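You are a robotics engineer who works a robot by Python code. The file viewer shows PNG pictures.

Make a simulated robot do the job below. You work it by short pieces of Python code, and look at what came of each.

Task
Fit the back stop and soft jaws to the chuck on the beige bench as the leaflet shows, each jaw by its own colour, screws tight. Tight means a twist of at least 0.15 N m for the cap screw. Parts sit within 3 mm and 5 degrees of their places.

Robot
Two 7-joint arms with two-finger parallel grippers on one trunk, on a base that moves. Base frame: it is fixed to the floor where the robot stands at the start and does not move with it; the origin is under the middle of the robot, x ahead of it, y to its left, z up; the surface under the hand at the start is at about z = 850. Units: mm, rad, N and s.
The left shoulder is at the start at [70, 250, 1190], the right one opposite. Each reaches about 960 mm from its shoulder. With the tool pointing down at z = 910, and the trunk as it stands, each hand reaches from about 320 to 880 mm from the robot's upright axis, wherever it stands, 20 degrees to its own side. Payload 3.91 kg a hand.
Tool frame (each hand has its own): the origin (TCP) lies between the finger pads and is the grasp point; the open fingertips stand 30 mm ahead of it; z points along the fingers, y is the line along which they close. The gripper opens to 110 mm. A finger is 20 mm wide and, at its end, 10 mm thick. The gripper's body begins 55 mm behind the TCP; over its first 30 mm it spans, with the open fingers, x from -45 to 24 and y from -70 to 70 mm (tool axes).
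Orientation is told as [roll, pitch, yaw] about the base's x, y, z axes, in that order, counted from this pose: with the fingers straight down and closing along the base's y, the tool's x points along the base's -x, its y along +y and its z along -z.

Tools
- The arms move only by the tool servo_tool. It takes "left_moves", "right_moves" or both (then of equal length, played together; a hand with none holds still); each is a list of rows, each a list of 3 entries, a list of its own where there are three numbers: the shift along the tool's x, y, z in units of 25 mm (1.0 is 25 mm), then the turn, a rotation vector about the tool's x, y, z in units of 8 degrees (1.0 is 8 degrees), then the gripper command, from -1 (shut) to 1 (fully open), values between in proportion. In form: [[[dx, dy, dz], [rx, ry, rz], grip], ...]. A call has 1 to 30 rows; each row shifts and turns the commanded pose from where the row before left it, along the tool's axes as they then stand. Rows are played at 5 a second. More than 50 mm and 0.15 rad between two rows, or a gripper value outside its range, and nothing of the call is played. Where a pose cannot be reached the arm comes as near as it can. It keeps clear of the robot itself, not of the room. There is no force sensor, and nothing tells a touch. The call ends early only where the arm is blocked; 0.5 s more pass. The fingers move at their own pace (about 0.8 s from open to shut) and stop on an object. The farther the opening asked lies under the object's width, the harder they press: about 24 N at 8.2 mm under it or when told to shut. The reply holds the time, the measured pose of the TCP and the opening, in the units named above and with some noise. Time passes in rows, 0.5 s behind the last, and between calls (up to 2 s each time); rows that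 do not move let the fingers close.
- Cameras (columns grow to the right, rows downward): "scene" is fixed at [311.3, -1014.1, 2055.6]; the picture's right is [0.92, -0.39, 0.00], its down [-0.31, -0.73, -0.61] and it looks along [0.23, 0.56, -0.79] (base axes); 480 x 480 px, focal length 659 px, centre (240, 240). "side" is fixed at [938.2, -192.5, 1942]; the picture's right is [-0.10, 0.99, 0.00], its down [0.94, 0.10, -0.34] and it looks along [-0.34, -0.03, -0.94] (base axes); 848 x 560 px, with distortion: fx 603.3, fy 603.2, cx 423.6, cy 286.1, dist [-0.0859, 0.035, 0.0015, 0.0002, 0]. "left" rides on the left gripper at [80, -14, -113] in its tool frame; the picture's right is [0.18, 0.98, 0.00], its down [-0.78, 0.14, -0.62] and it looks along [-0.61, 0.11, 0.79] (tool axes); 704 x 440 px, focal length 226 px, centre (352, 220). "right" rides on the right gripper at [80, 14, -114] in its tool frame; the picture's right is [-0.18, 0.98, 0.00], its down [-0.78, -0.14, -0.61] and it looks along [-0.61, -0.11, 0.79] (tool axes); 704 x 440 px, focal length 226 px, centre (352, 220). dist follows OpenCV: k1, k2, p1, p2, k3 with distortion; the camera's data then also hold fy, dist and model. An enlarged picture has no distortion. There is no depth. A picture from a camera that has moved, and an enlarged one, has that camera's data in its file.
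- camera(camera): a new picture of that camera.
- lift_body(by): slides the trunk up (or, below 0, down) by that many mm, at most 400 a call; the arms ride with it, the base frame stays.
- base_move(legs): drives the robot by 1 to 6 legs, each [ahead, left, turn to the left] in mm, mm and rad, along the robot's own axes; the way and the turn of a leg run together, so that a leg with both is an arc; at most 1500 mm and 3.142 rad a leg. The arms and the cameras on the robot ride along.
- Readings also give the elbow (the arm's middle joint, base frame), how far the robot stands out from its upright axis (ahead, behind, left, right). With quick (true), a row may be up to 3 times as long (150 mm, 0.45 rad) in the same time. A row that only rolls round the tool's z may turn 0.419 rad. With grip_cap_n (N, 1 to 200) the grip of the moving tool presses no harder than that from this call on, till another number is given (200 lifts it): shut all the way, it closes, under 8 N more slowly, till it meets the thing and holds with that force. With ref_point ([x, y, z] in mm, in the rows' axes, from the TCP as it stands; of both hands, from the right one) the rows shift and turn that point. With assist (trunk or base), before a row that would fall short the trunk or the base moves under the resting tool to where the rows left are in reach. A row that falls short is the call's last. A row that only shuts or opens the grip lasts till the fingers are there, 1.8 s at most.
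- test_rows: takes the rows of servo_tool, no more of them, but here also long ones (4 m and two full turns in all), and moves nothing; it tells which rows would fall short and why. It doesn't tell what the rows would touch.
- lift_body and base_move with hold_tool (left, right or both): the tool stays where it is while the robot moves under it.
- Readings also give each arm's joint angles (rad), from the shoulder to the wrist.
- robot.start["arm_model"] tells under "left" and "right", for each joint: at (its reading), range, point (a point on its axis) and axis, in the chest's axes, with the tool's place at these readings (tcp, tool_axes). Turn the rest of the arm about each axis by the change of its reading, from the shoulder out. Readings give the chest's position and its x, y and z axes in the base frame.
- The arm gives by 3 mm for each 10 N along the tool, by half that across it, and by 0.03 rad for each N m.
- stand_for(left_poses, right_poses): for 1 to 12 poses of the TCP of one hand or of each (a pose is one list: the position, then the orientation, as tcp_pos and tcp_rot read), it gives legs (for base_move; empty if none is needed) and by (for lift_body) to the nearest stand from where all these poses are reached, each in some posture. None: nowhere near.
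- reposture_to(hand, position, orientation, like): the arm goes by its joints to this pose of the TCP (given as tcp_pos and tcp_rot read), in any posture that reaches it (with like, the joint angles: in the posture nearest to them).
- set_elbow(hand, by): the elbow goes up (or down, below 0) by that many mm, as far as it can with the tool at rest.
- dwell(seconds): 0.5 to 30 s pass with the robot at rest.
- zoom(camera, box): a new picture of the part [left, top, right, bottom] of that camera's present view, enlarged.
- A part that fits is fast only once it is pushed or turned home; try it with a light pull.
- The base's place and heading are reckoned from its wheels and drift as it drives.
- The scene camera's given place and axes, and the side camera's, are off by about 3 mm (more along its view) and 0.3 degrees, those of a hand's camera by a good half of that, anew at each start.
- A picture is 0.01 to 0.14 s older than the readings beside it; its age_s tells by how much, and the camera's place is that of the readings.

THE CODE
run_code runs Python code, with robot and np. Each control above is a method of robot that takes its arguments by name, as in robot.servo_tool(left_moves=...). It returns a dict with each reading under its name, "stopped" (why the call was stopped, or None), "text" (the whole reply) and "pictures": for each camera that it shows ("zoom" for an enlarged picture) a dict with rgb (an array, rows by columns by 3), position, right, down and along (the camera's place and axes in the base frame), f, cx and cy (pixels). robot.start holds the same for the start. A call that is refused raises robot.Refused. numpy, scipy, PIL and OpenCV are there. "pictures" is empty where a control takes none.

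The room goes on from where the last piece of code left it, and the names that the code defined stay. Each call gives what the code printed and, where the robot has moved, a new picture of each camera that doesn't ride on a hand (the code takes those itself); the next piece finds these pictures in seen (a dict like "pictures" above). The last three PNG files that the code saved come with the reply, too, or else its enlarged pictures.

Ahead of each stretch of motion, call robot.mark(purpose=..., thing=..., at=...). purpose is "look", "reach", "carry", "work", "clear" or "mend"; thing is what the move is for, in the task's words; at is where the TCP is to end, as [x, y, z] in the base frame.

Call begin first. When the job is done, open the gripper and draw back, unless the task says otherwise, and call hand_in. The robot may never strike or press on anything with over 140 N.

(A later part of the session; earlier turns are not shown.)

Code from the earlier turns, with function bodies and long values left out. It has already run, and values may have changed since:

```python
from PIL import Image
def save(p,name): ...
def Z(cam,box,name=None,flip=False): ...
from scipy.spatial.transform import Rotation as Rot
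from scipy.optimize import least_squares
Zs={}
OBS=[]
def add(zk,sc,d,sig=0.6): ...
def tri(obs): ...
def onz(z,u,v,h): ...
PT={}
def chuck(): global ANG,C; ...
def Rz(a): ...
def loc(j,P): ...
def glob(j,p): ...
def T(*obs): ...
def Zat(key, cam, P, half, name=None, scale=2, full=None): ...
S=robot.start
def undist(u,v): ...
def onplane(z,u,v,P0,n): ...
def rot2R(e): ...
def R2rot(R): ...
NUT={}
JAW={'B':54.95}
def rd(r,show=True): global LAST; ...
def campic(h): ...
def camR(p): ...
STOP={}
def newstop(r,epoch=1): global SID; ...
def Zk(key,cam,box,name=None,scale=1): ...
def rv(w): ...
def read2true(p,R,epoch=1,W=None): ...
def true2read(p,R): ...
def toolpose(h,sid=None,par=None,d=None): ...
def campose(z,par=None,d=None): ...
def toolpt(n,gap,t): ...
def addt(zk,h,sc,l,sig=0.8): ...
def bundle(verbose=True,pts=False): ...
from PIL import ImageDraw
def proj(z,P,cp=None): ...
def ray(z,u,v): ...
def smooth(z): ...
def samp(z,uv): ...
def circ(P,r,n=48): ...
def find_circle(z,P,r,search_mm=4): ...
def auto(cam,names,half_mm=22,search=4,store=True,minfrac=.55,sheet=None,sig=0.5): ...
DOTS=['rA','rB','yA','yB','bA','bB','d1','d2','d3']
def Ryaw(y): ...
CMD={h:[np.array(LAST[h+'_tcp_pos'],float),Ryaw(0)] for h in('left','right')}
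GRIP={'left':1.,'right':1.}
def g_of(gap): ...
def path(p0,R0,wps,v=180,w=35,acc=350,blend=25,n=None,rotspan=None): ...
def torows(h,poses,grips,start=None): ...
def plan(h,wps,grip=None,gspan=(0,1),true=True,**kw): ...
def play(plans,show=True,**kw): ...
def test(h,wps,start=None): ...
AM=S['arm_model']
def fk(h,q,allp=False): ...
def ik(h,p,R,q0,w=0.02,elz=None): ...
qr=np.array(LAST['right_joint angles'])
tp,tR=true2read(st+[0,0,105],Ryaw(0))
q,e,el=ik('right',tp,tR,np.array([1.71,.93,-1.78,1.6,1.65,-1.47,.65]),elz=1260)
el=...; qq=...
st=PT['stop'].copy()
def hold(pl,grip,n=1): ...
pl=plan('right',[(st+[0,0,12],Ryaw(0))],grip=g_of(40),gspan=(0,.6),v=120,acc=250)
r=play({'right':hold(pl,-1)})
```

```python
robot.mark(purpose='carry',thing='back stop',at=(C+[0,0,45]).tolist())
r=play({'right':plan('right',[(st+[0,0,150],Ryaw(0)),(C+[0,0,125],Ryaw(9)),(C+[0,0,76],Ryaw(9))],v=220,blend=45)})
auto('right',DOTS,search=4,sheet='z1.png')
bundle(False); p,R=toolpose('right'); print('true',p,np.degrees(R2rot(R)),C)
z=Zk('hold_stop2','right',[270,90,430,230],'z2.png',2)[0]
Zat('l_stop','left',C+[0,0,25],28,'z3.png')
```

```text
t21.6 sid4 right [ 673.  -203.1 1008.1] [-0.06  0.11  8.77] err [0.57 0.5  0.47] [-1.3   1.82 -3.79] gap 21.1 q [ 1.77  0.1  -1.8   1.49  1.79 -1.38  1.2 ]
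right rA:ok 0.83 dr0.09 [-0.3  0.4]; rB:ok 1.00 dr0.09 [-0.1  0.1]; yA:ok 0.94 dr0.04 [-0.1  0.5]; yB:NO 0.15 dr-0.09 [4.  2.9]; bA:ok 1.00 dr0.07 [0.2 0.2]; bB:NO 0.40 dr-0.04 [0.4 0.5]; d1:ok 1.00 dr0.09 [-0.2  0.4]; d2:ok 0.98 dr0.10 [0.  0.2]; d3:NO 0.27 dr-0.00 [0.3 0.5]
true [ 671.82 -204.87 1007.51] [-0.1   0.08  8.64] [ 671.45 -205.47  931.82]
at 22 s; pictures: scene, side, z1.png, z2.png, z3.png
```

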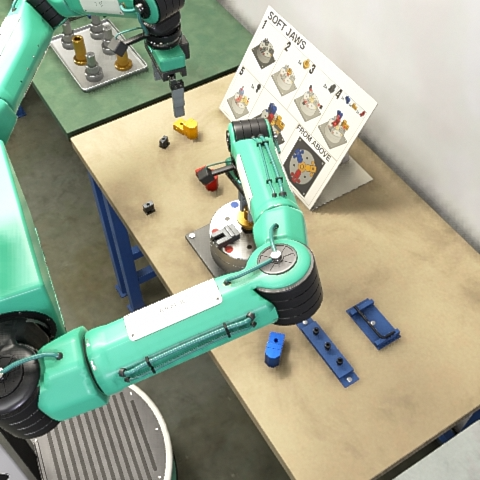

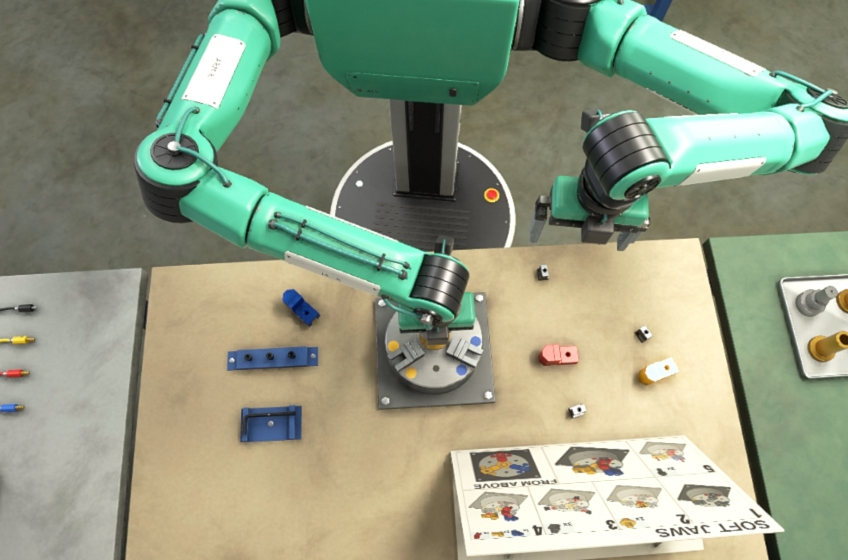

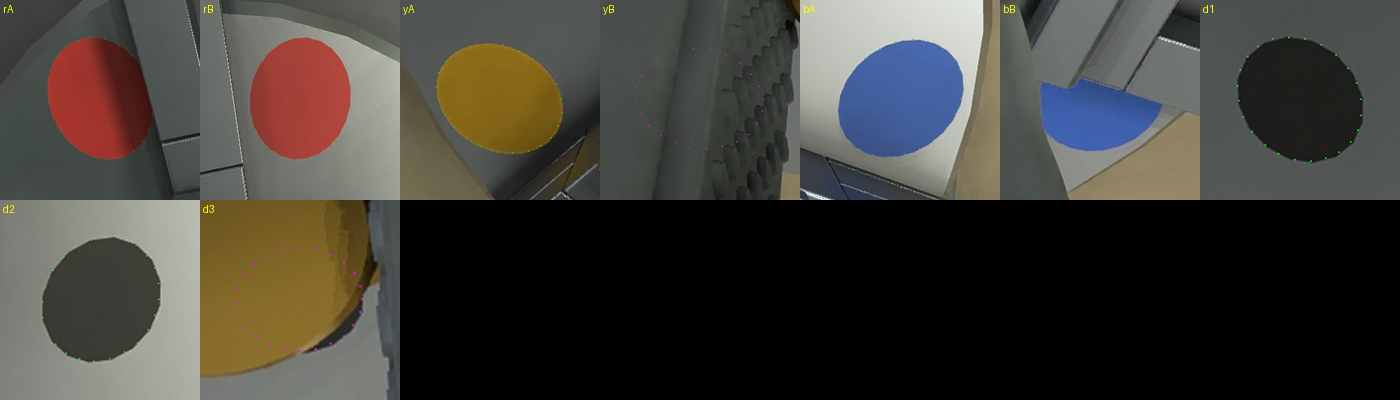

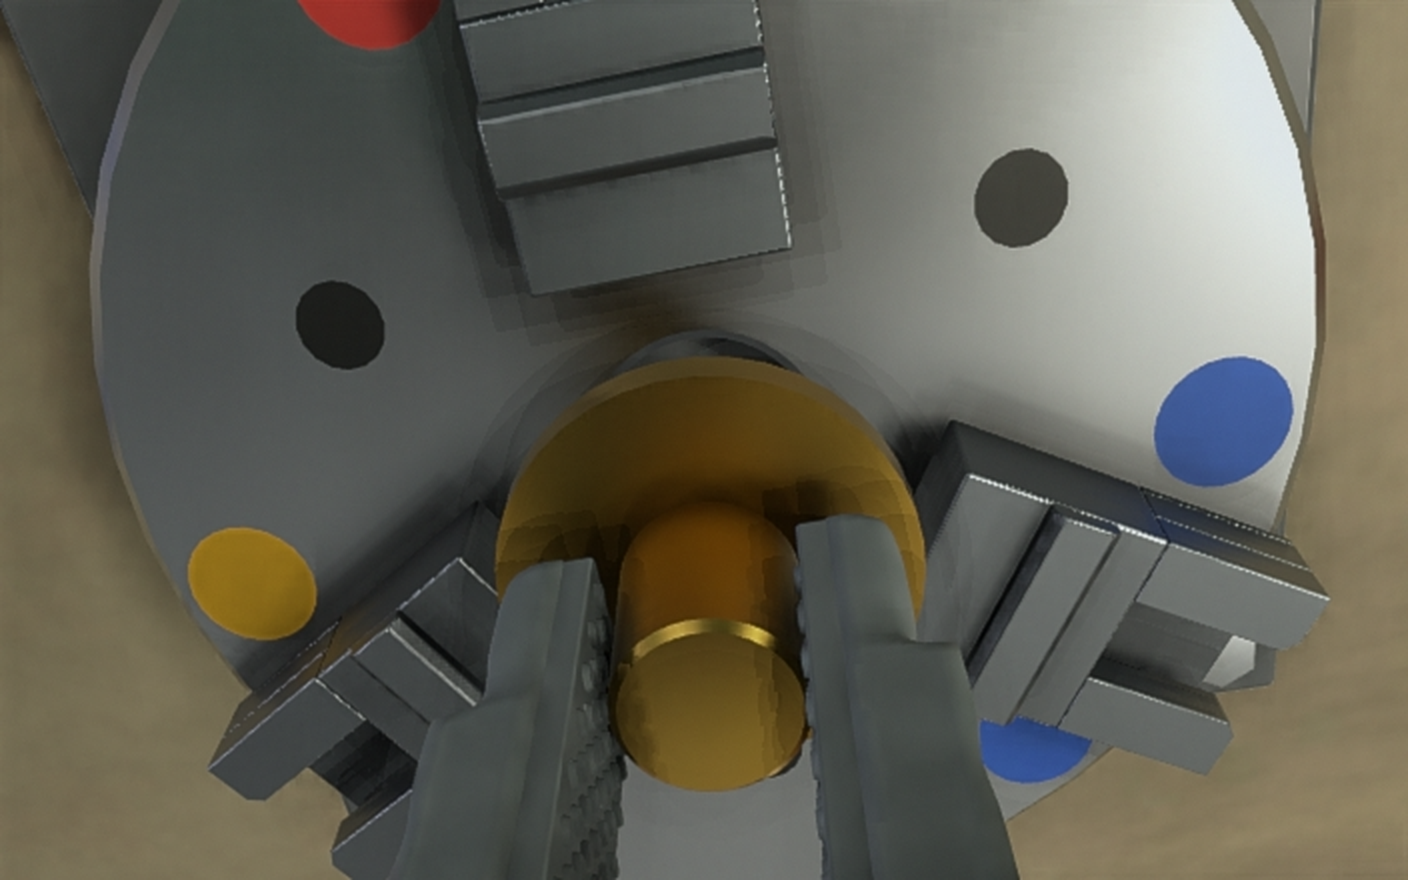

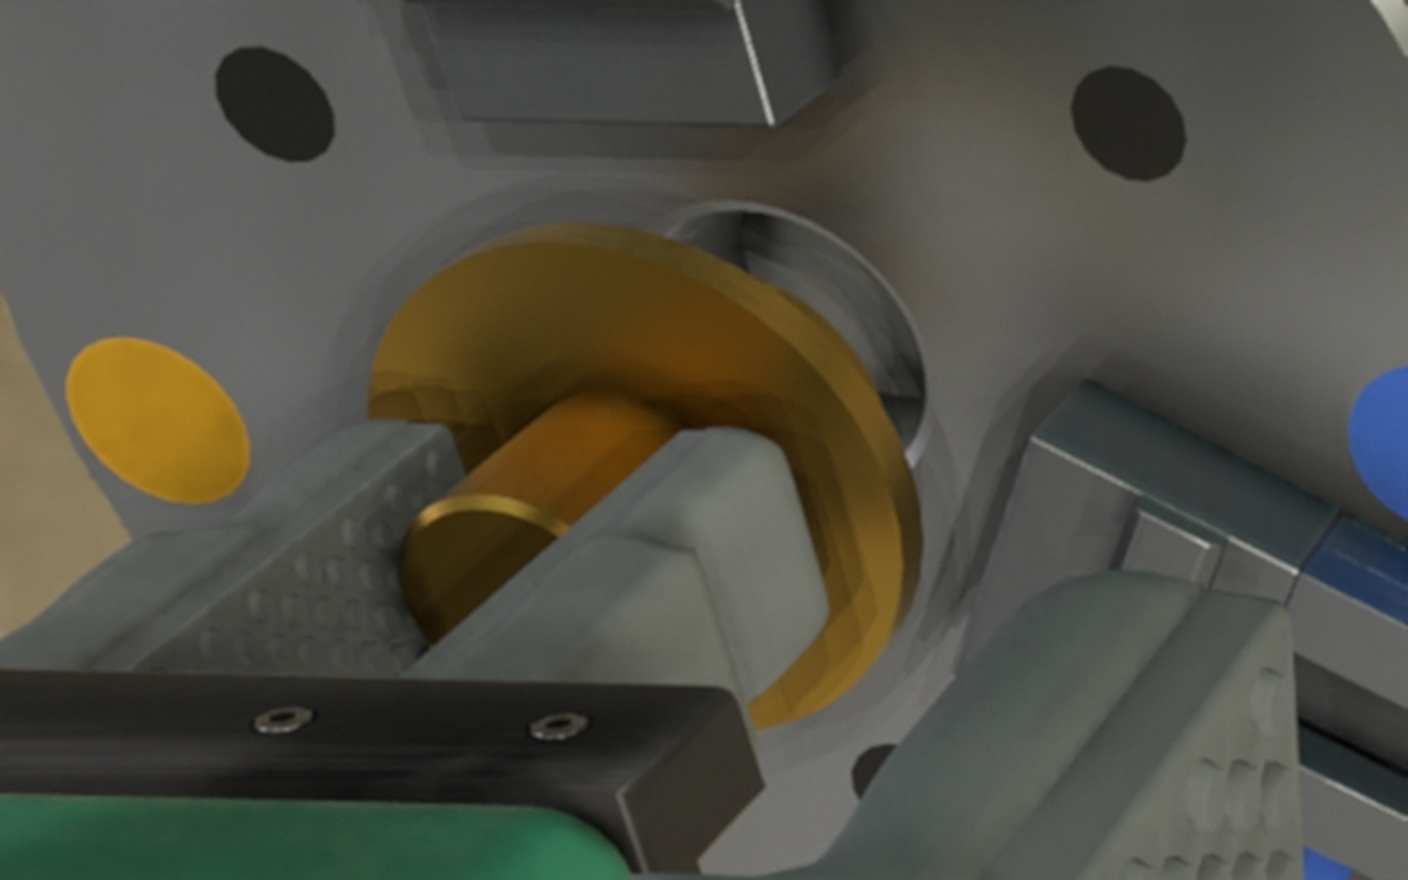

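```python
auto('left',['rB','yA','bA','d1','d2','n1','n2','n3','hR','hY'],search=3)
bundle(False); p,R=toolpose('right')
zs=Zat('s_stop','side',C+[0,0,30],20)
for zf in (40.5,):
    P0=p+R@[0,0,zf]
    ob=[]
    for z in (Zs['hold_stop2'],Zs['l_stop'],zs):
        c,fr,dr,o=find_circle(z,P0,26,2); print(z['cam'],fr,dr,o,onz(z,*c,P0[2])-C); ob.append((z,*c))
    Pf=tri(ob); print('flange',Pf-C,R.T@(Pf-p))
z=Zs['hold_stop2']; c,fr,dr,o=find_circle(z,p+R@[0,0,12],10,2); print(fr,dr,onz(z,*c,p[2]-12)-C, 'tcp',p-C)
def overlay(z,curves,name,scale=2,col=(0,255,0)):
    im=Image.fromarray(z['rgb']); im=im.resize((int(im.width*scale),int(im.height*scale)),Image.LANCZOS); d=ImageDraw.Draw(im)
    for c in curves:
        for u,v in proj(z,c).reshape(-1,2)*scale: d.ellipse((u-1.5,v-1.5,u+.5,v+.5),fill=col)
    im.save(name)
overlay(Zs['hold_stop2'],[circ(Pf,26),circ(Pf-[0,0,4],26),circ(Pf+[0,0,28.6],10),circ(C,16.9)],'z1.png')
overlay(Zs['l_stop'],[circ(Pf,26),circ(Pf-[0,0,4],26),circ(Pf+[0,0,28.6],10),circ(C,16.9)],'z2.png')
```

```text
left rB:ok 1.00 dr0.20 [-1.  -0.6]; yA:ok 1.00 dr-0.01 [-1.  -0.5]; bA:ok 1.00 dr0.15 [-1.1 -0.6]; d1:ok 1.00 dr-0.00 [-1.  -0.5]; d2:ok 1.00 dr0.02 [-1.1 -0.7]; n1:ok 0.79 dr0.08 [-1.  -0.9]; n2:ok 1.00 dr-0.05 [-0.8 -1.1]; n3:ok 1.00 dr-0.27 [-0.9 -1. ]; hR:ok 1.00 dr-0.14 [-1.  -0.9]; hY:ok 1.00 dr-0.07 [-0.7 -1.2]
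right 0.4375 0.13352108953781452 [0.1  1.92] [ 2.55  0.56 35.14]
left 0.5 -0.03264631889846162 [-0.23  1.32] [ 2.11 -0.01 35.14]
side 0.375 -0.14250522705065313 [-0.16  2.22] [ 2.63  0.58 35.14]
flange [ 2.4   0.39 35.2 ] [-2.02 -0.44 40.44]
0.6666666666666666 0.039297529687884136 [ 2.05  0.77 63.64] tcp [ 0.38  0.61 75.64]
at 22 s; pictures: z1.png, z2.png
```

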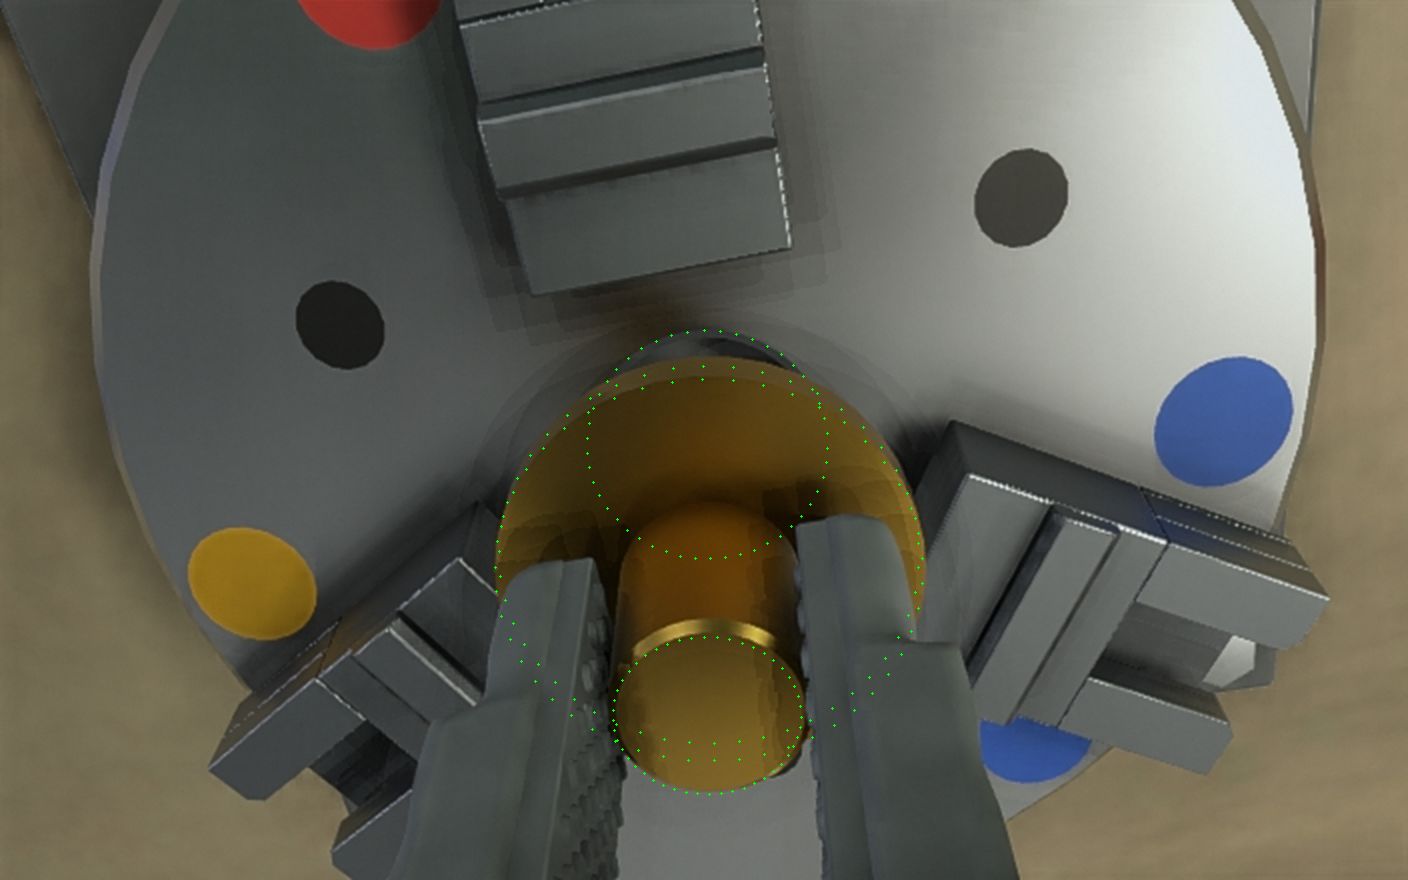

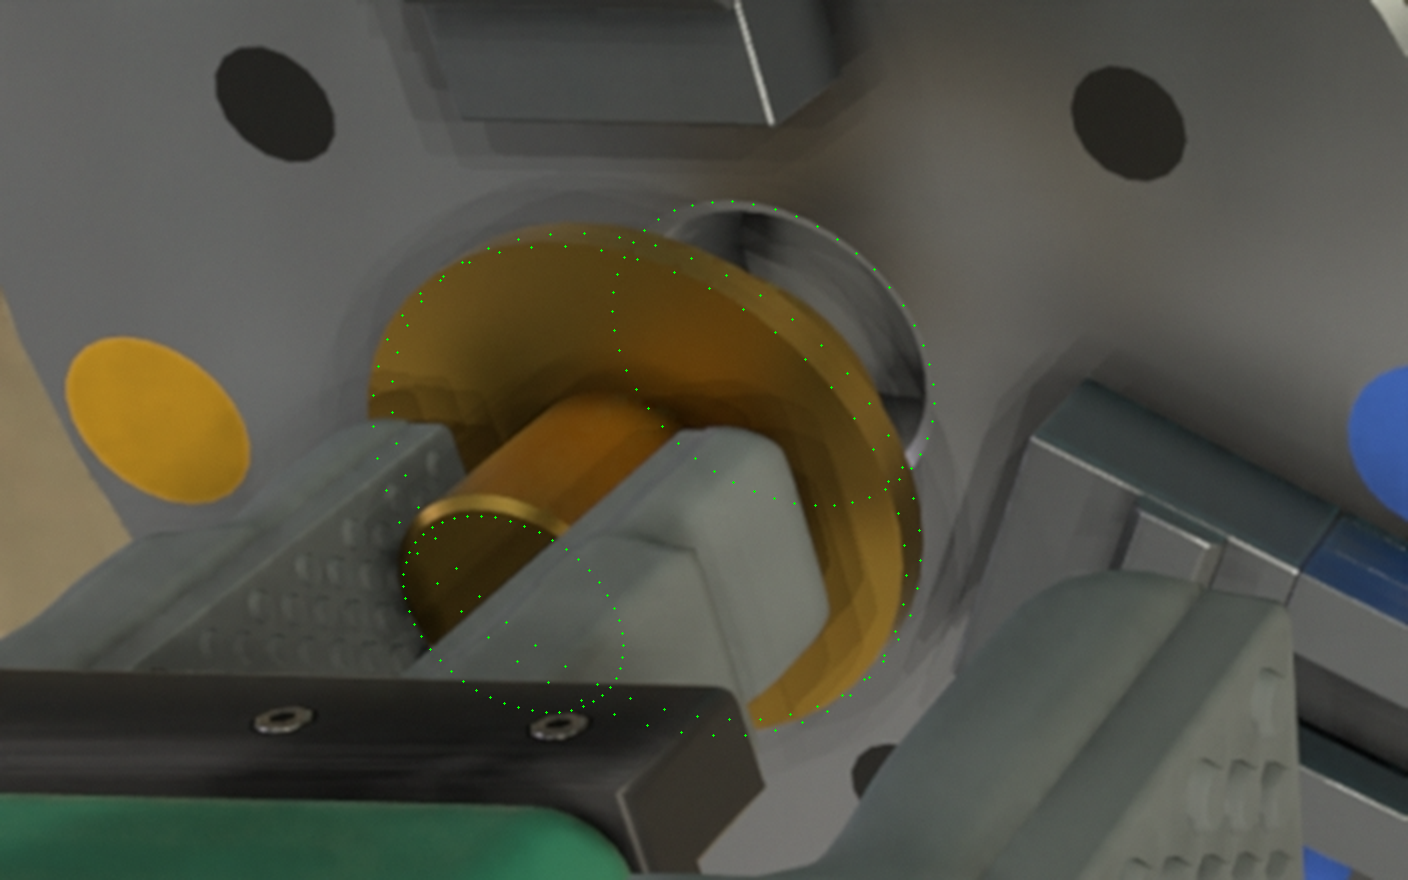

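```python
def rel(h,ds,rot=None,**kw):
    p,R=CMD[h]; R2=R if rot is None else rv(rot)@R
    return plan(h,[(p+np.asarray(d,float),R2) for d in ds],true=False,**kw)
r=play({'right':rel('right',[[-1.9,-.5,-3],[-1.9,-.5,-31]],v=30,acc=80,blend=2)})
auto('right',['rA','rB','yA','bA','d1','d2'],search=3)
bundle(False); p,R=toolpose('right'); print('tcp-C',p-C)
z=Zk('hold_stop3','right',[270,90,430,230],'z1.png',2)[0]
Pf=C+[0,0,5.5]; overlay(z,[circ(Pf,26),circ(C,26),circ(Pf+[0,0,28.6],10)],'z1.png')
```

```text
t23.4 sid5 right [ 670.6 -203.7  977.1] [ 0.06 -0.06  8.71] err [0.07 0.4  0.47] [ 1.14 -0.83 -4.79] gap 21.1 q [ 1.75  0.1  -1.83  1.5   1.76 -1.34  1.21]
right rA:ok 0.81 dr0.08 [ 0.5 -0.2]; rB:ok 0.98 dr0.05 [ 0.5 -0.2]; yA:ok 0.94 dr0.02 [ 0.7 -0.4]; bA:ok 1.00 dr0.04 [ 0.5 -0.3]; d1:ok 0.98 dr0.07 [ 0.6 -0.3]; d2:ok 0.85 dr0.08 [ 0.5 -0.3]
tcp-C [-1.58 -0.37 45.53]
at 23 s; pictures: scene, side, z1.png
```

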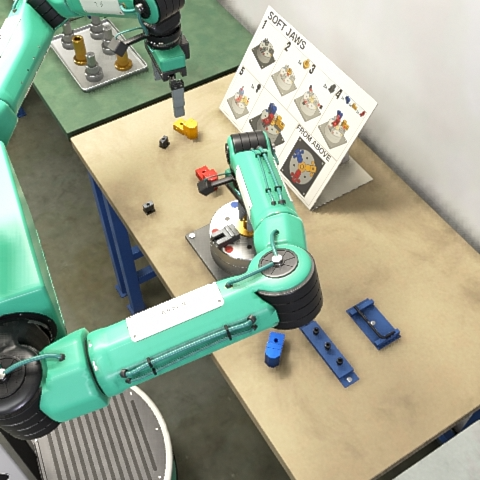

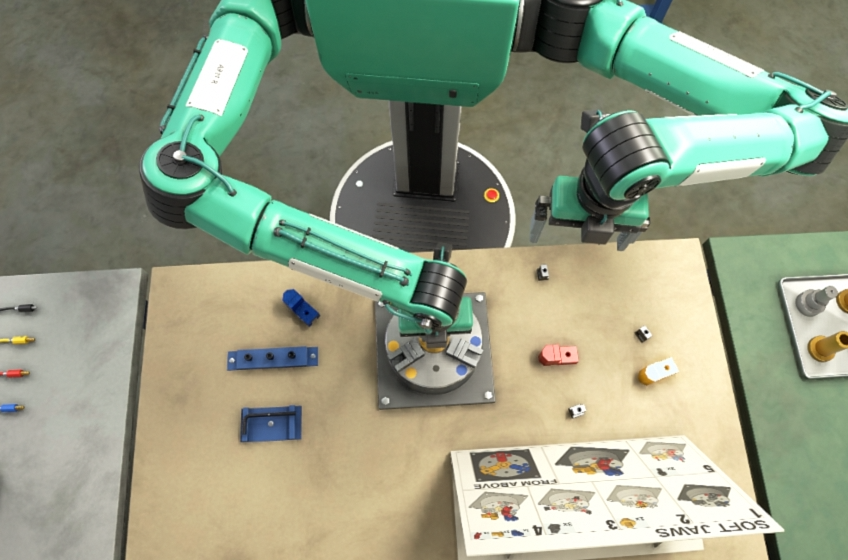

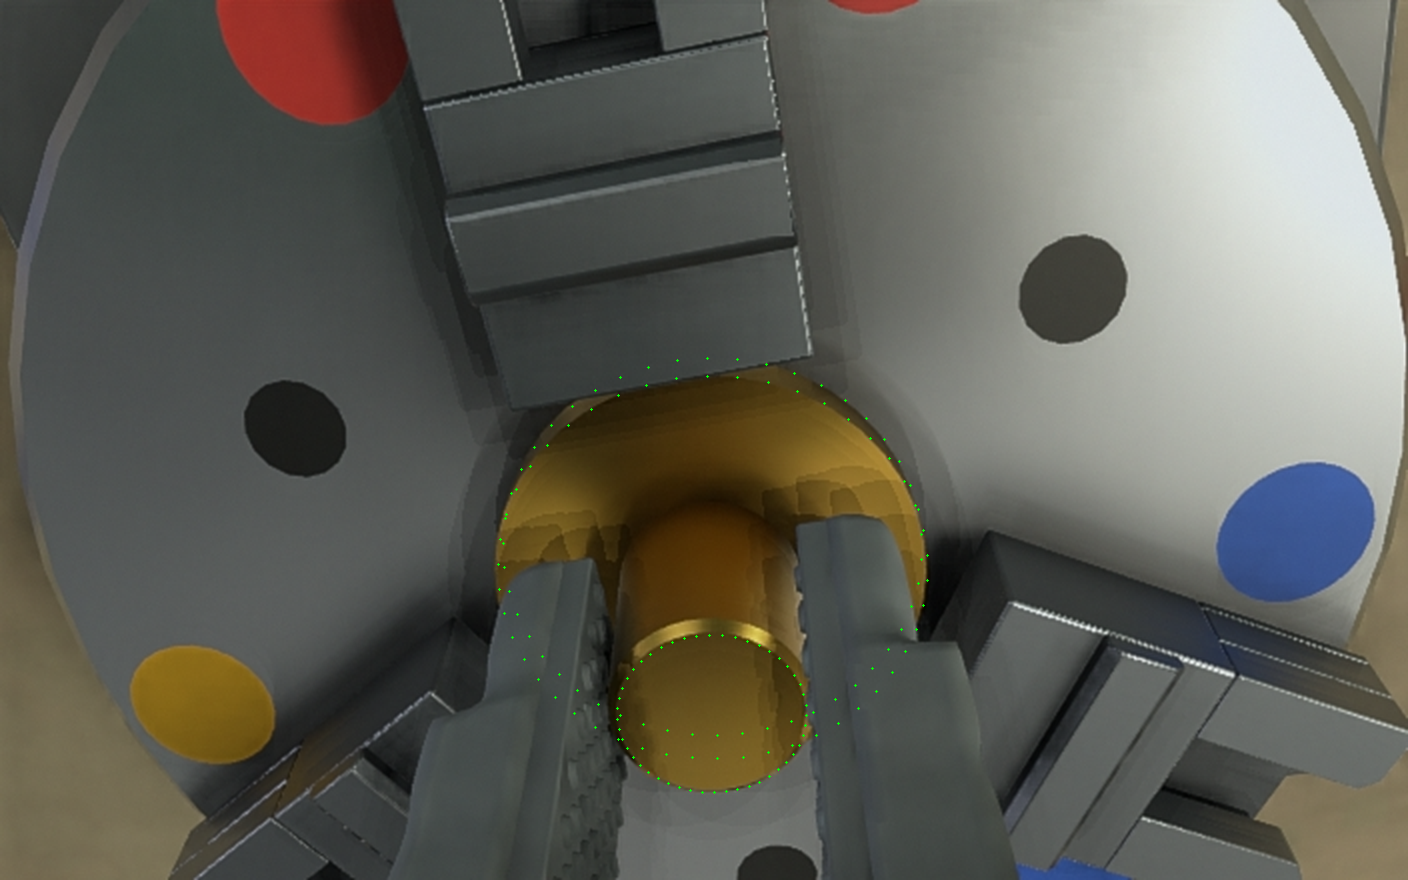

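```python
def pnp(h,names=None,search=3,minfrac=.6,quiet=False):
    """true tool pose from the hand camera and fixed landmarks"""
    import io,contextlib
    with contextlib.redirect_stdout(io.StringIO()) as f: auto(h,names or DOTS,search=search,minfrac=minfrac)
    ob=[o for o in OBS if Zs[o[0]]['sid']==SID and Zs[o[0]]['cam']==h]
    def res(d):
        r=[(proj(Zs[o[0]],PT[o[1]],campose(Zs[o[0]],None,d))-o[2:4])/o[4] for o in ob]
        return np.concatenate(r+[d/[1,1,1,.002,.002,.002]])
    s=least_squares(res,np.zeros(6),x_scale=[1,1,1,.001,.001,.001],loss='soft_l1'); STOP[SID][h]['d']=s.x
    p,R=toolpose(h); pc,Rc=read2true(*CMD[h])
    if not quiet: print('pnp',h,[o[1] for o in ob],'rms %.2f'%np.sqrt((s.fun[:-6]**2).mean()) if ob else '', 'true',p,np.degrees(R2rot(R)),'true-cmd',p-pc,Rot.from_matrix(R@Rc.T).as_rotvec()*1000)
    return p,R
robot.mark(purpose='work',thing='back stop',at=(C+[0,0,45]).tolist())
r=play({'right':rel('right',[[0,0,-3]],v=15,acc=60)})
p,R=pnp('right'); print(p-C)
z=Zk('hold_stop4','right',[270,90,430,230])[0]; c,fr,dr,o=find_circle(z,C+[0,0,34.1],10,2); print(fr,dr,o)
```

```text
t24.3 sid6 right [ 669.8 -203.9  977.2] [0.11 0.06 8.71] err [-0.73  0.2   3.57] [ 1.82  1.3  -4.79] gap 21.1 q [ 1.74  0.1  -1.83  1.5   1.76 -1.34  1.21]
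pnp right ['rA', 'rB', 'yA', 'bA', 'd1', 'd2', 'd3'] rms 0.19 true [ 669.95 -205.83  976.7 ] [0.1  0.04 8.62] true-cmd [ 0.29 -0.06  3.07] [ 1.59  0.99 -5.5 ]
[-1.47 -0.38 44.91]
0.7291666666666666 0.03976107784588943 [-0.25 -0.5 ]
at 24 s; pictures: scene, side, 218_zoom.png, 219_zoom.png, 220_zoom.png
```

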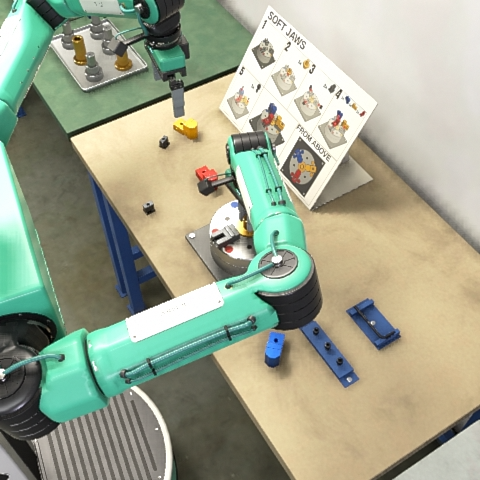

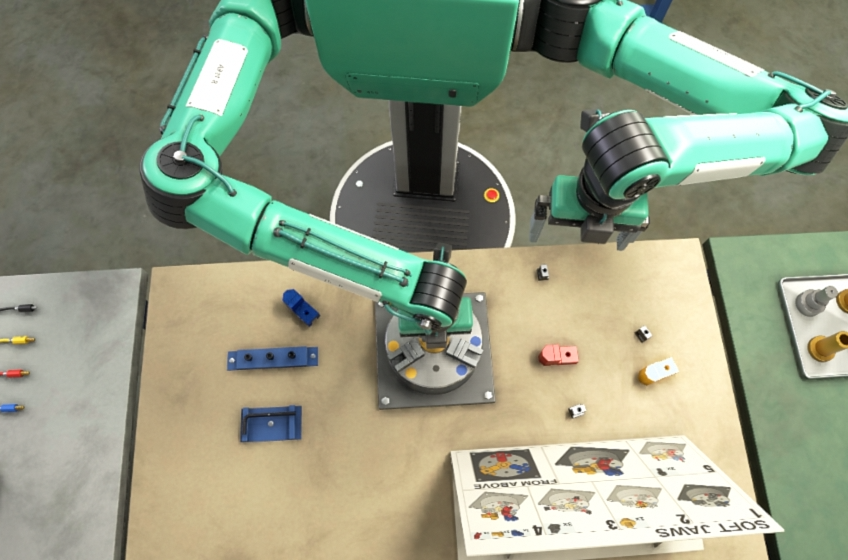

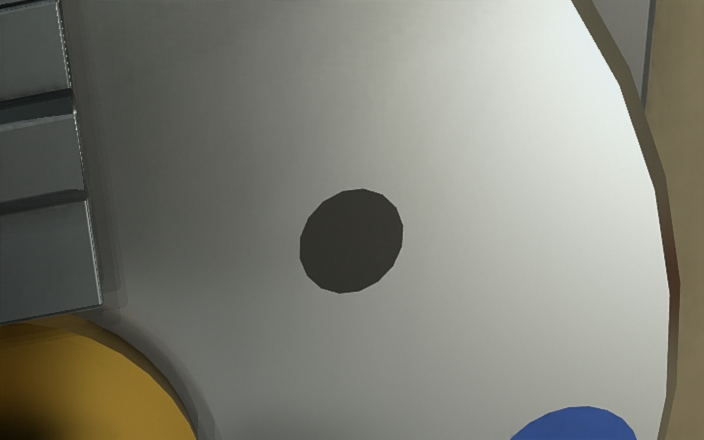

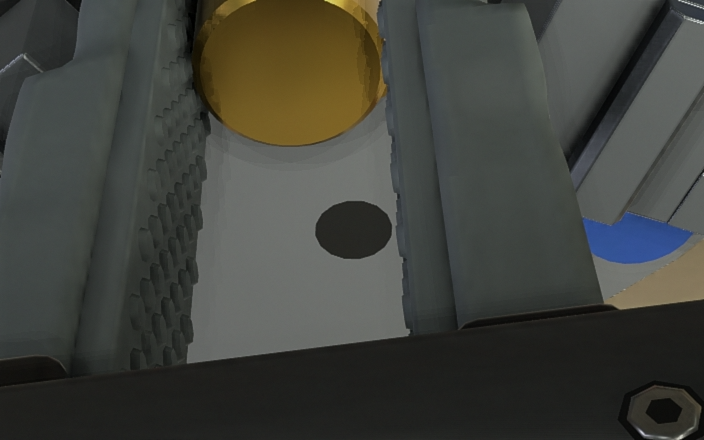

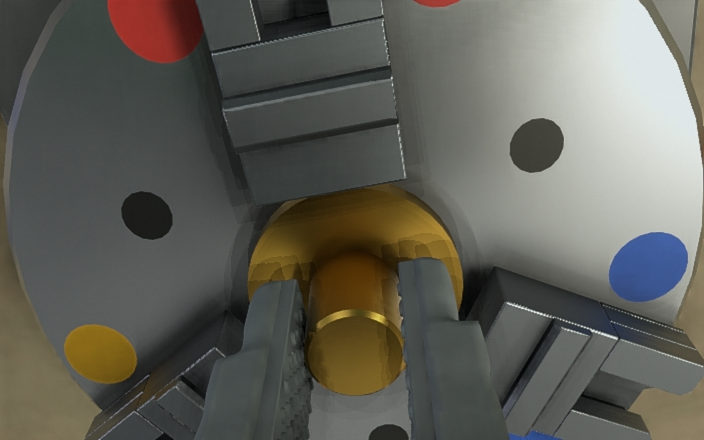

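```python
def cat(*pls): return sum([list(p[0]) for p in pls],[]),sum([list(p[1]) for p in pls],[])
class chain:
    """plans in sequence for one hand"""
    def __init__(s,h): s.h=h; s.c=[CMD[h][0].copy(),CMD[h][1].copy()]; s.g=GRIP[h]; s.po=[]; s.gs=[]
    def _run(s,f):
        c,g=CMD[s.h],GRIP[s.h]; CMD[s.h],GRIP[s.h]=s.c,s.g
        try: po,gs=f()
        finally: CMD[s.h],GRIP[s.h]=c,g
        s.po+=po; s.gs+=gs; s.c=[po[-1][0].copy(),po[-1][1].copy()]; s.g=gs[-1]; return s
    def to(s,wps,**kw): return s._run(lambda:plan(s.h,wps,**kw))
    def rel(s,ds,**kw): return s._run(lambda:rel(s.h,ds,**kw))
    def grip(s,g,n=1): s.po+=[tuple(s.c)]*n; s.gs+=[g]*n; s.g=g; return s
    def p(s): return s.po,s.gs
def jawpt(j,x,y=0,z=0): return PT['h'+j]+Rz(JAW[j])@[x,y,z]
park=jawpt('B',-28); park[2]=1050
robot.mark(purpose='clear',thing='back stop',at=park.tolist())
pc=read2true(*CMD['right'])[0]
cr=chain('right').rel([[0,0,3]],v=20,acc=100).grip(g_of(31)).to([(pc+[0,0,85],Ryaw(9)),(park,Ryaw(12))],grip=g_of(46),gspan=(.4,1),v=200,blend=30)
cl=chain('left').to([(PT['n1']+[0,0,120],Ryaw(NUT['n1'])),(PT['n1']+[0,0,42],Ryaw(NUT['n1']))],grip=g_of(26),gspan=(0,.7),v=130,blend=40)
r=play({'right':cr.p(),'left':cl.p()})
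auto('left',DOTS+['n1'],search=3); auto('right',DOTS+['hB','v1','v2','s1','s2','s3'],search=3)
bundle()
p,R=toolpose('left'); print(p-PT['n1'],np.degrees(R2rot(R)))
Zat('n1_h','left',PT['n1']-[0,0,5],37,'z1.png'); Zat('tmp','right',C+[0,0,10],70,'z2.png')
```

```text
t28.5 sid7 right [ 615.2 -470.4 1050.2] [ 0.17  0.11 11.86] err [ 2.05 -0.46  0.2 ] [ 2.52  2.58 -3.21] gap 45.7 q [ 1.91  0.79 -1.83  2.03  1.77 -1.46  0.99]
t28.5 sid7 left [500.   -7.3 917.1] [ 0.23 -0.06 11.63] err [-2.2   0.3   0.55] [ 4.12 -0.17 -1.63] gap 26.0 q [ 1.46  1.18 -1.71  2.36 -1.78  1.43 -1.74]
left rB:ok 0.92 dr0.10 [-0.1 -0.3]; yB:NO 0.31 dr0.06 [-0.1 -0.3]; bA:NO 0.06 dr0.02 [-3.1 -3.4]; bB:NO 0.00 dr0.00 [2.6 2.4]; d2:ok 0.88 dr0.03 [-0.  -0.3]; d3:NO 0.27 dr-0.11 [ 2.  -0.8]; n1:ok 0.71 dr-0.01 [ 0.4 -0.5]
right rA:ok 0.92 dr0.02 [-0.6  0.8]; rB:NO 0.12 dr-0.09 [ 0.4 -2.9]; yA:ok 1.00 dr0.07 [-0.7  0.9]; yB:NO 0.12 dr-0.18 [ 0.9 -2.1]; bA:ok 1.00 dr0.01 [-0.5  0.7]; bB:ok 0.83 dr0.01 [-0.6  0.7]; d1:ok 1.00 dr0.04 [-0.7  0.9]; d2:ok 0.90 dr0.05 [-0.6  0.7]; d3:ok 0.85 dr0.04 [-0.6  0.8]; hB:ok 0.90 dr-0.06 [-0.7  1.3]; v1:ok 0.90 dr0.22 [-0.5  1.1]; v2:ok 1.00 dr0.27 [-0.2  1.1]; s1:ok 0.90 dr-0.05 [-0.6  1.1]; s2:ok 0.88 dr-0.06 [-0.5  1.1]; s3:NO 0.15 dr-0.09 [-3.3 -3.6]
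scene [-0.48 -1.61  1.22] [-0.26  0.05  0.12] sd [1.36 1.23 1.38] [0.05 0.06 0.07]
side [-0.7   0.08 -1.52] [-0.11 -0.18  0.14] sd [0.89 1.03 0.99] [0.06 0.05 0.06]
left [-1.03  1.71  2.82] [-0.08 -0.16  0.04] sd [0.23 0.12 0.41] [0.06 0.05 0.05]
right [ 1.32  1.26 -0.21] [-0.03  0.06 -0.25] sd [0.23 0.12 0.4 ] [0.06 0.05 0.05]
W [-0.87 -0.95 -1.19] tool [  9.5    0.89  29.95  23.31  25.23  45.85 -63.94] [0.1  0.13 0.29 0.2  0.07 0.09 0.4 ]
(0, 'left') [-0.07  0.45  0.61  0.86 -0.3   0.27]
(0, 'right') [ 0.02 -0.59  0.07  2.08  0.46  0.69]
(1, 'left') [-0.42 -0.44 -0.03  0.25  0.87 -0.82]
(1, 'right') [ 0.45 -0.16 -0.57 -1.01 -1.03  1.2 ]
(2, 'right') [-0.02  0.23  0.37 -0.64  0.53  2.5 ]
(4, 'left') [ 0.07  0.81  0.22  0.68 -0.3  -0.38]
(4, 'right') [-0.41 -0.08 -0.57 -0.61 -0.28 -1.18]
(5, 'right') [ 0.03 -0.45  0.29 -0.64 -0.85  0.05]
(6, 'right') [ 0.93 -0.27 -0.42 -0.23 -0.26 -0.3 ]
(7, 'left') [ 0.51 -0.2   0.04 -0.28 -0.16  0.61]
(7, 'right') [-1.29  0.65 -0.19 -0.63 -0.44 -0.74]
rms 0.36530581379764004
C [ 671.45 -205.41  931.85] 188.95554355014394 [0.64 0.63 0.5 ]
[-1.5   0.17 42.51] [ 0.21 -0.06 11.6 ]
at 29 s; pictures: scene, side, z1.png, z2.png
```

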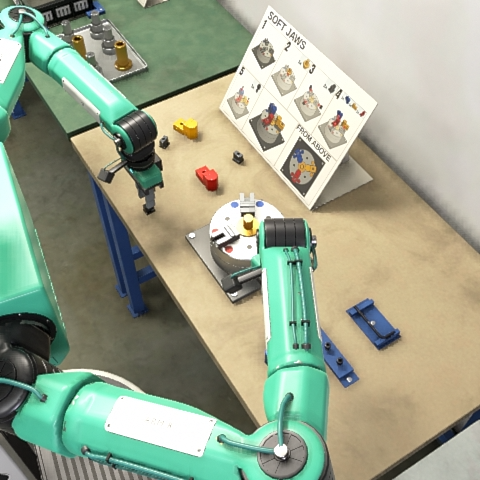

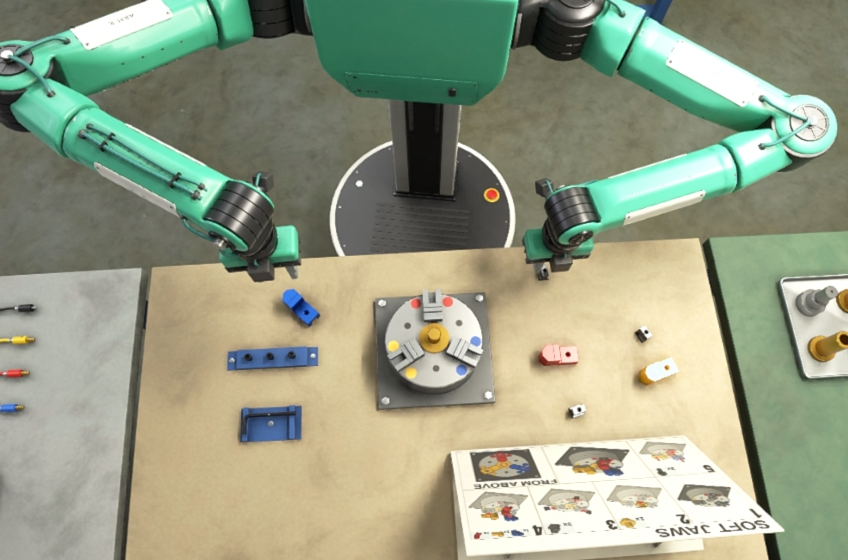

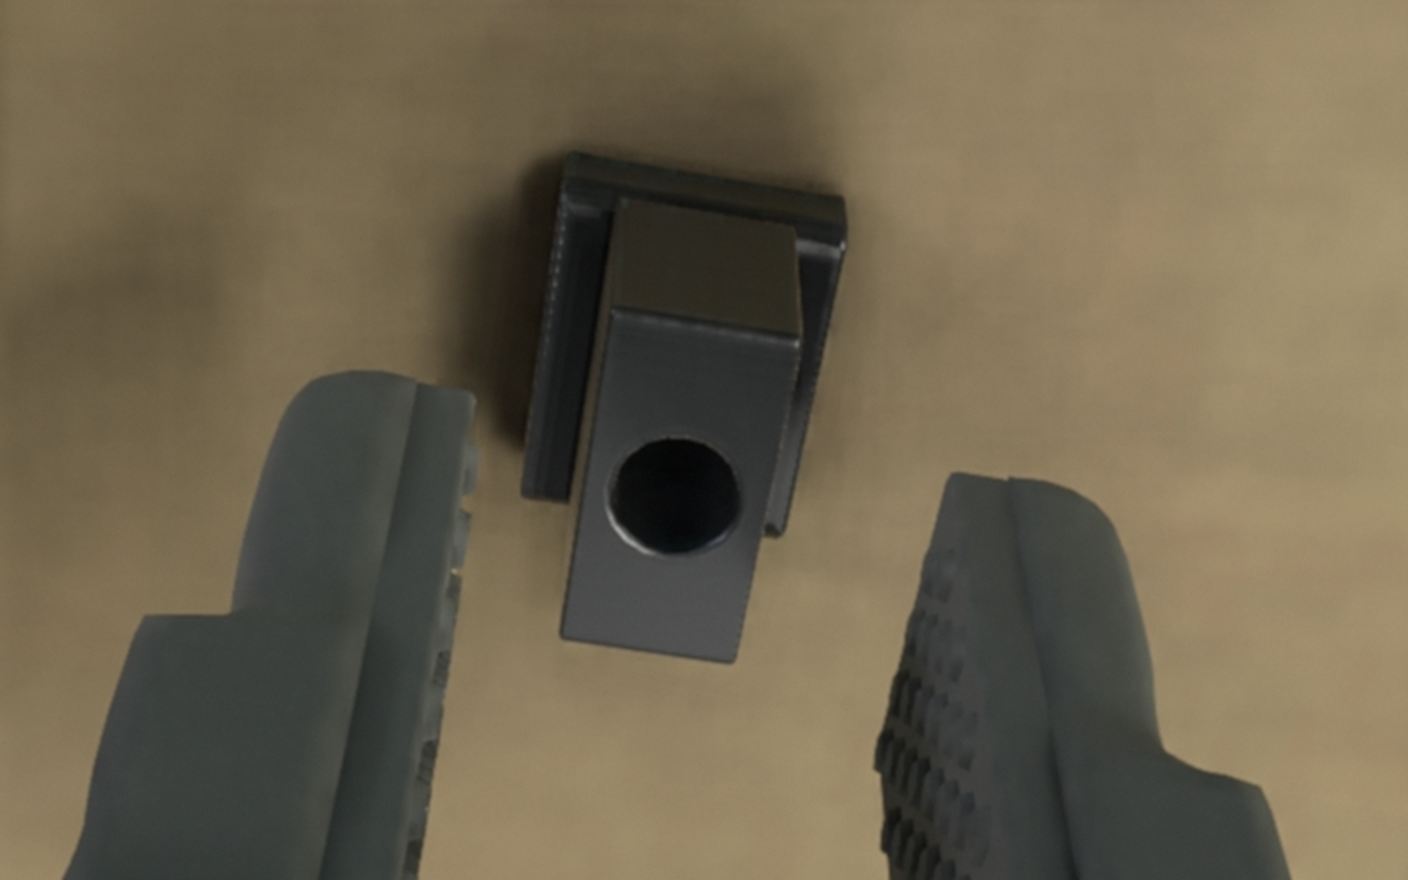

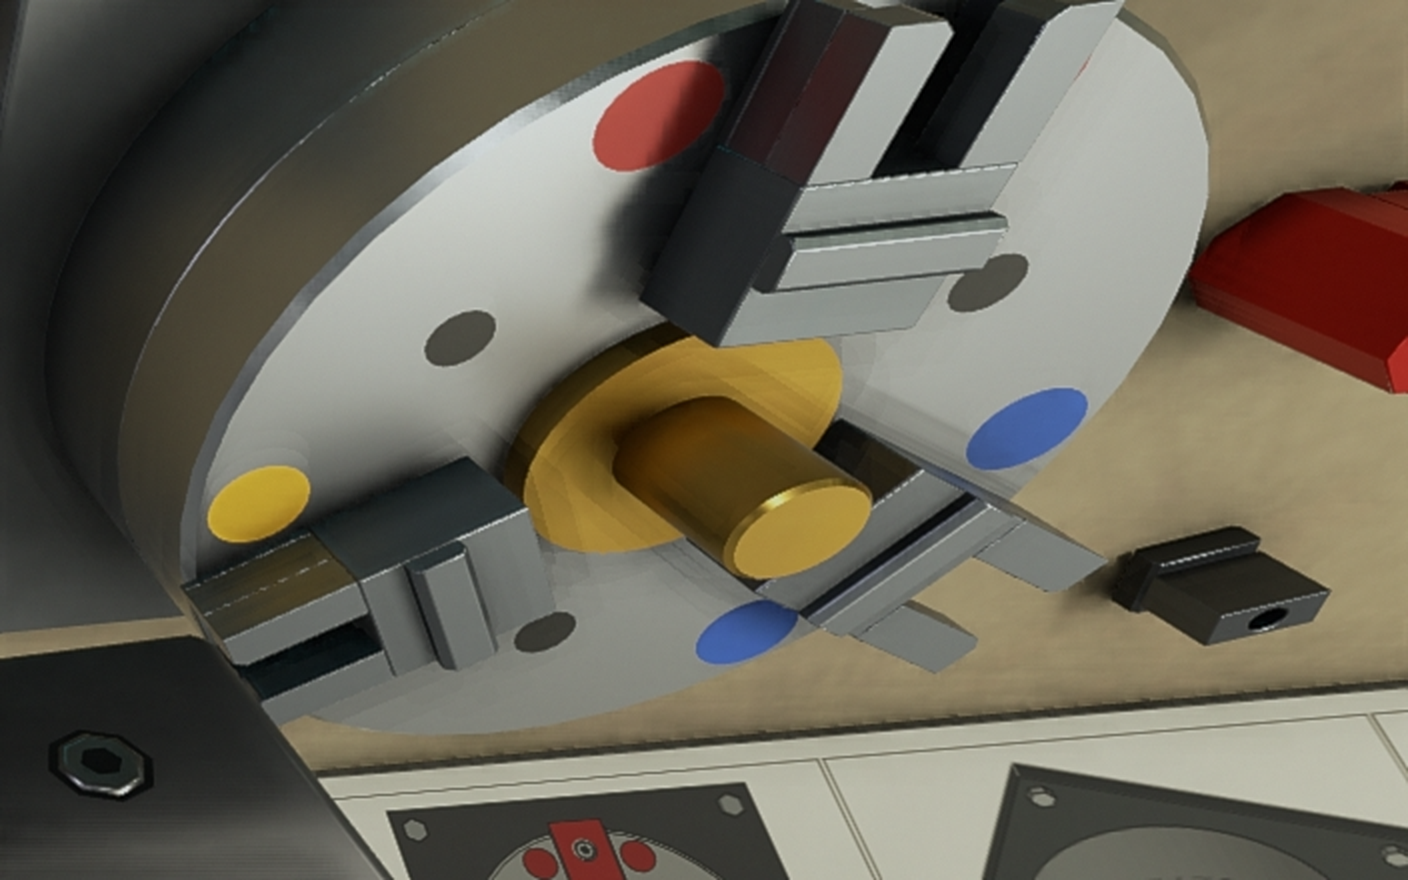

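```python
def seg(a,b,n=12): return np.linspace(np.asarray(a,float),np.asarray(b,float),n)
def poly(pts,n=12,close=True): return np.vstack([seg(pts[i],pts[(i+1)%len(pts)],n) for i in range(len(pts)-(0 if close else 1))])
def rect(x0,x1,w,z): return poly([(x0,-w,z),(x1,-w,z),(x1,w,z),(x0,w,z)])
NUTM=[rect(-11.65,11.65,5.8,0),circ([0,0,0],4.1,24),rect(-11.65,11.65,9.4,-24.7),rect(-11.65,11.65,9.4,-17.9)]
def place(M,P,R): return [np.asarray(P)+m@R.T for m in M]
overlay(Zs['n1_h'],place(NUTM,PT['n1'],Rz(NUT['n1'])),'z1.png')
def servo(h,ptrue,Rtrue,via=None,**kw):
    """move by the difference between the wanted true pose and the measured true pose"""
    p,R=toolpose(h); dR=Rtrue@R.T; pc,Rc=CMD[h]
    wps=[(pc+(np.asarray(q)-p),dR@Rc) for q in (via or [])+[ptrue]]
    return plan(h,wps,true=False,**kw)
robot.mark(purpose='reach',thing='T-nut',at=(PT['n1']+[0,0,22.7]).tolist())
r=play({'left':hold(servo('left',PT['n1']+[0,0,22.7],Ryaw(NUT['n1']),v=50,acc=120),-1)})
p,R=pnp('left',['rB','d2','n1']); print(p-PT['n1'])
z=Zat('n1_g','left',PT['n1']-[0,0,5],37); overlay(z,place(NUTM,PT['n1'],Rz(NUT['n1'])),'z2.png')
```

```text
t30.5 sid8 left [501.7  -6.9 898.9] [-0.29  0.4  11.8 ] err [-1.99  0.87  2.17] [-2.49  5.5  -0.08] gap 11.6 q [ 1.42  1.17 -1.73  2.34 -1.82  1.4  -1.74]
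pnp left ['d2', 'n1'] rms 0.07 true [500.96  -9.04 898.26] [-0.22  0.41 11.62] true-cmd [-2.19  0.15  1.52] [-1.33  5.93 -2.13]
[-0.51  0.04 23.64]
at 30 s; pictures: scene, side, z1.png, z2.png
```

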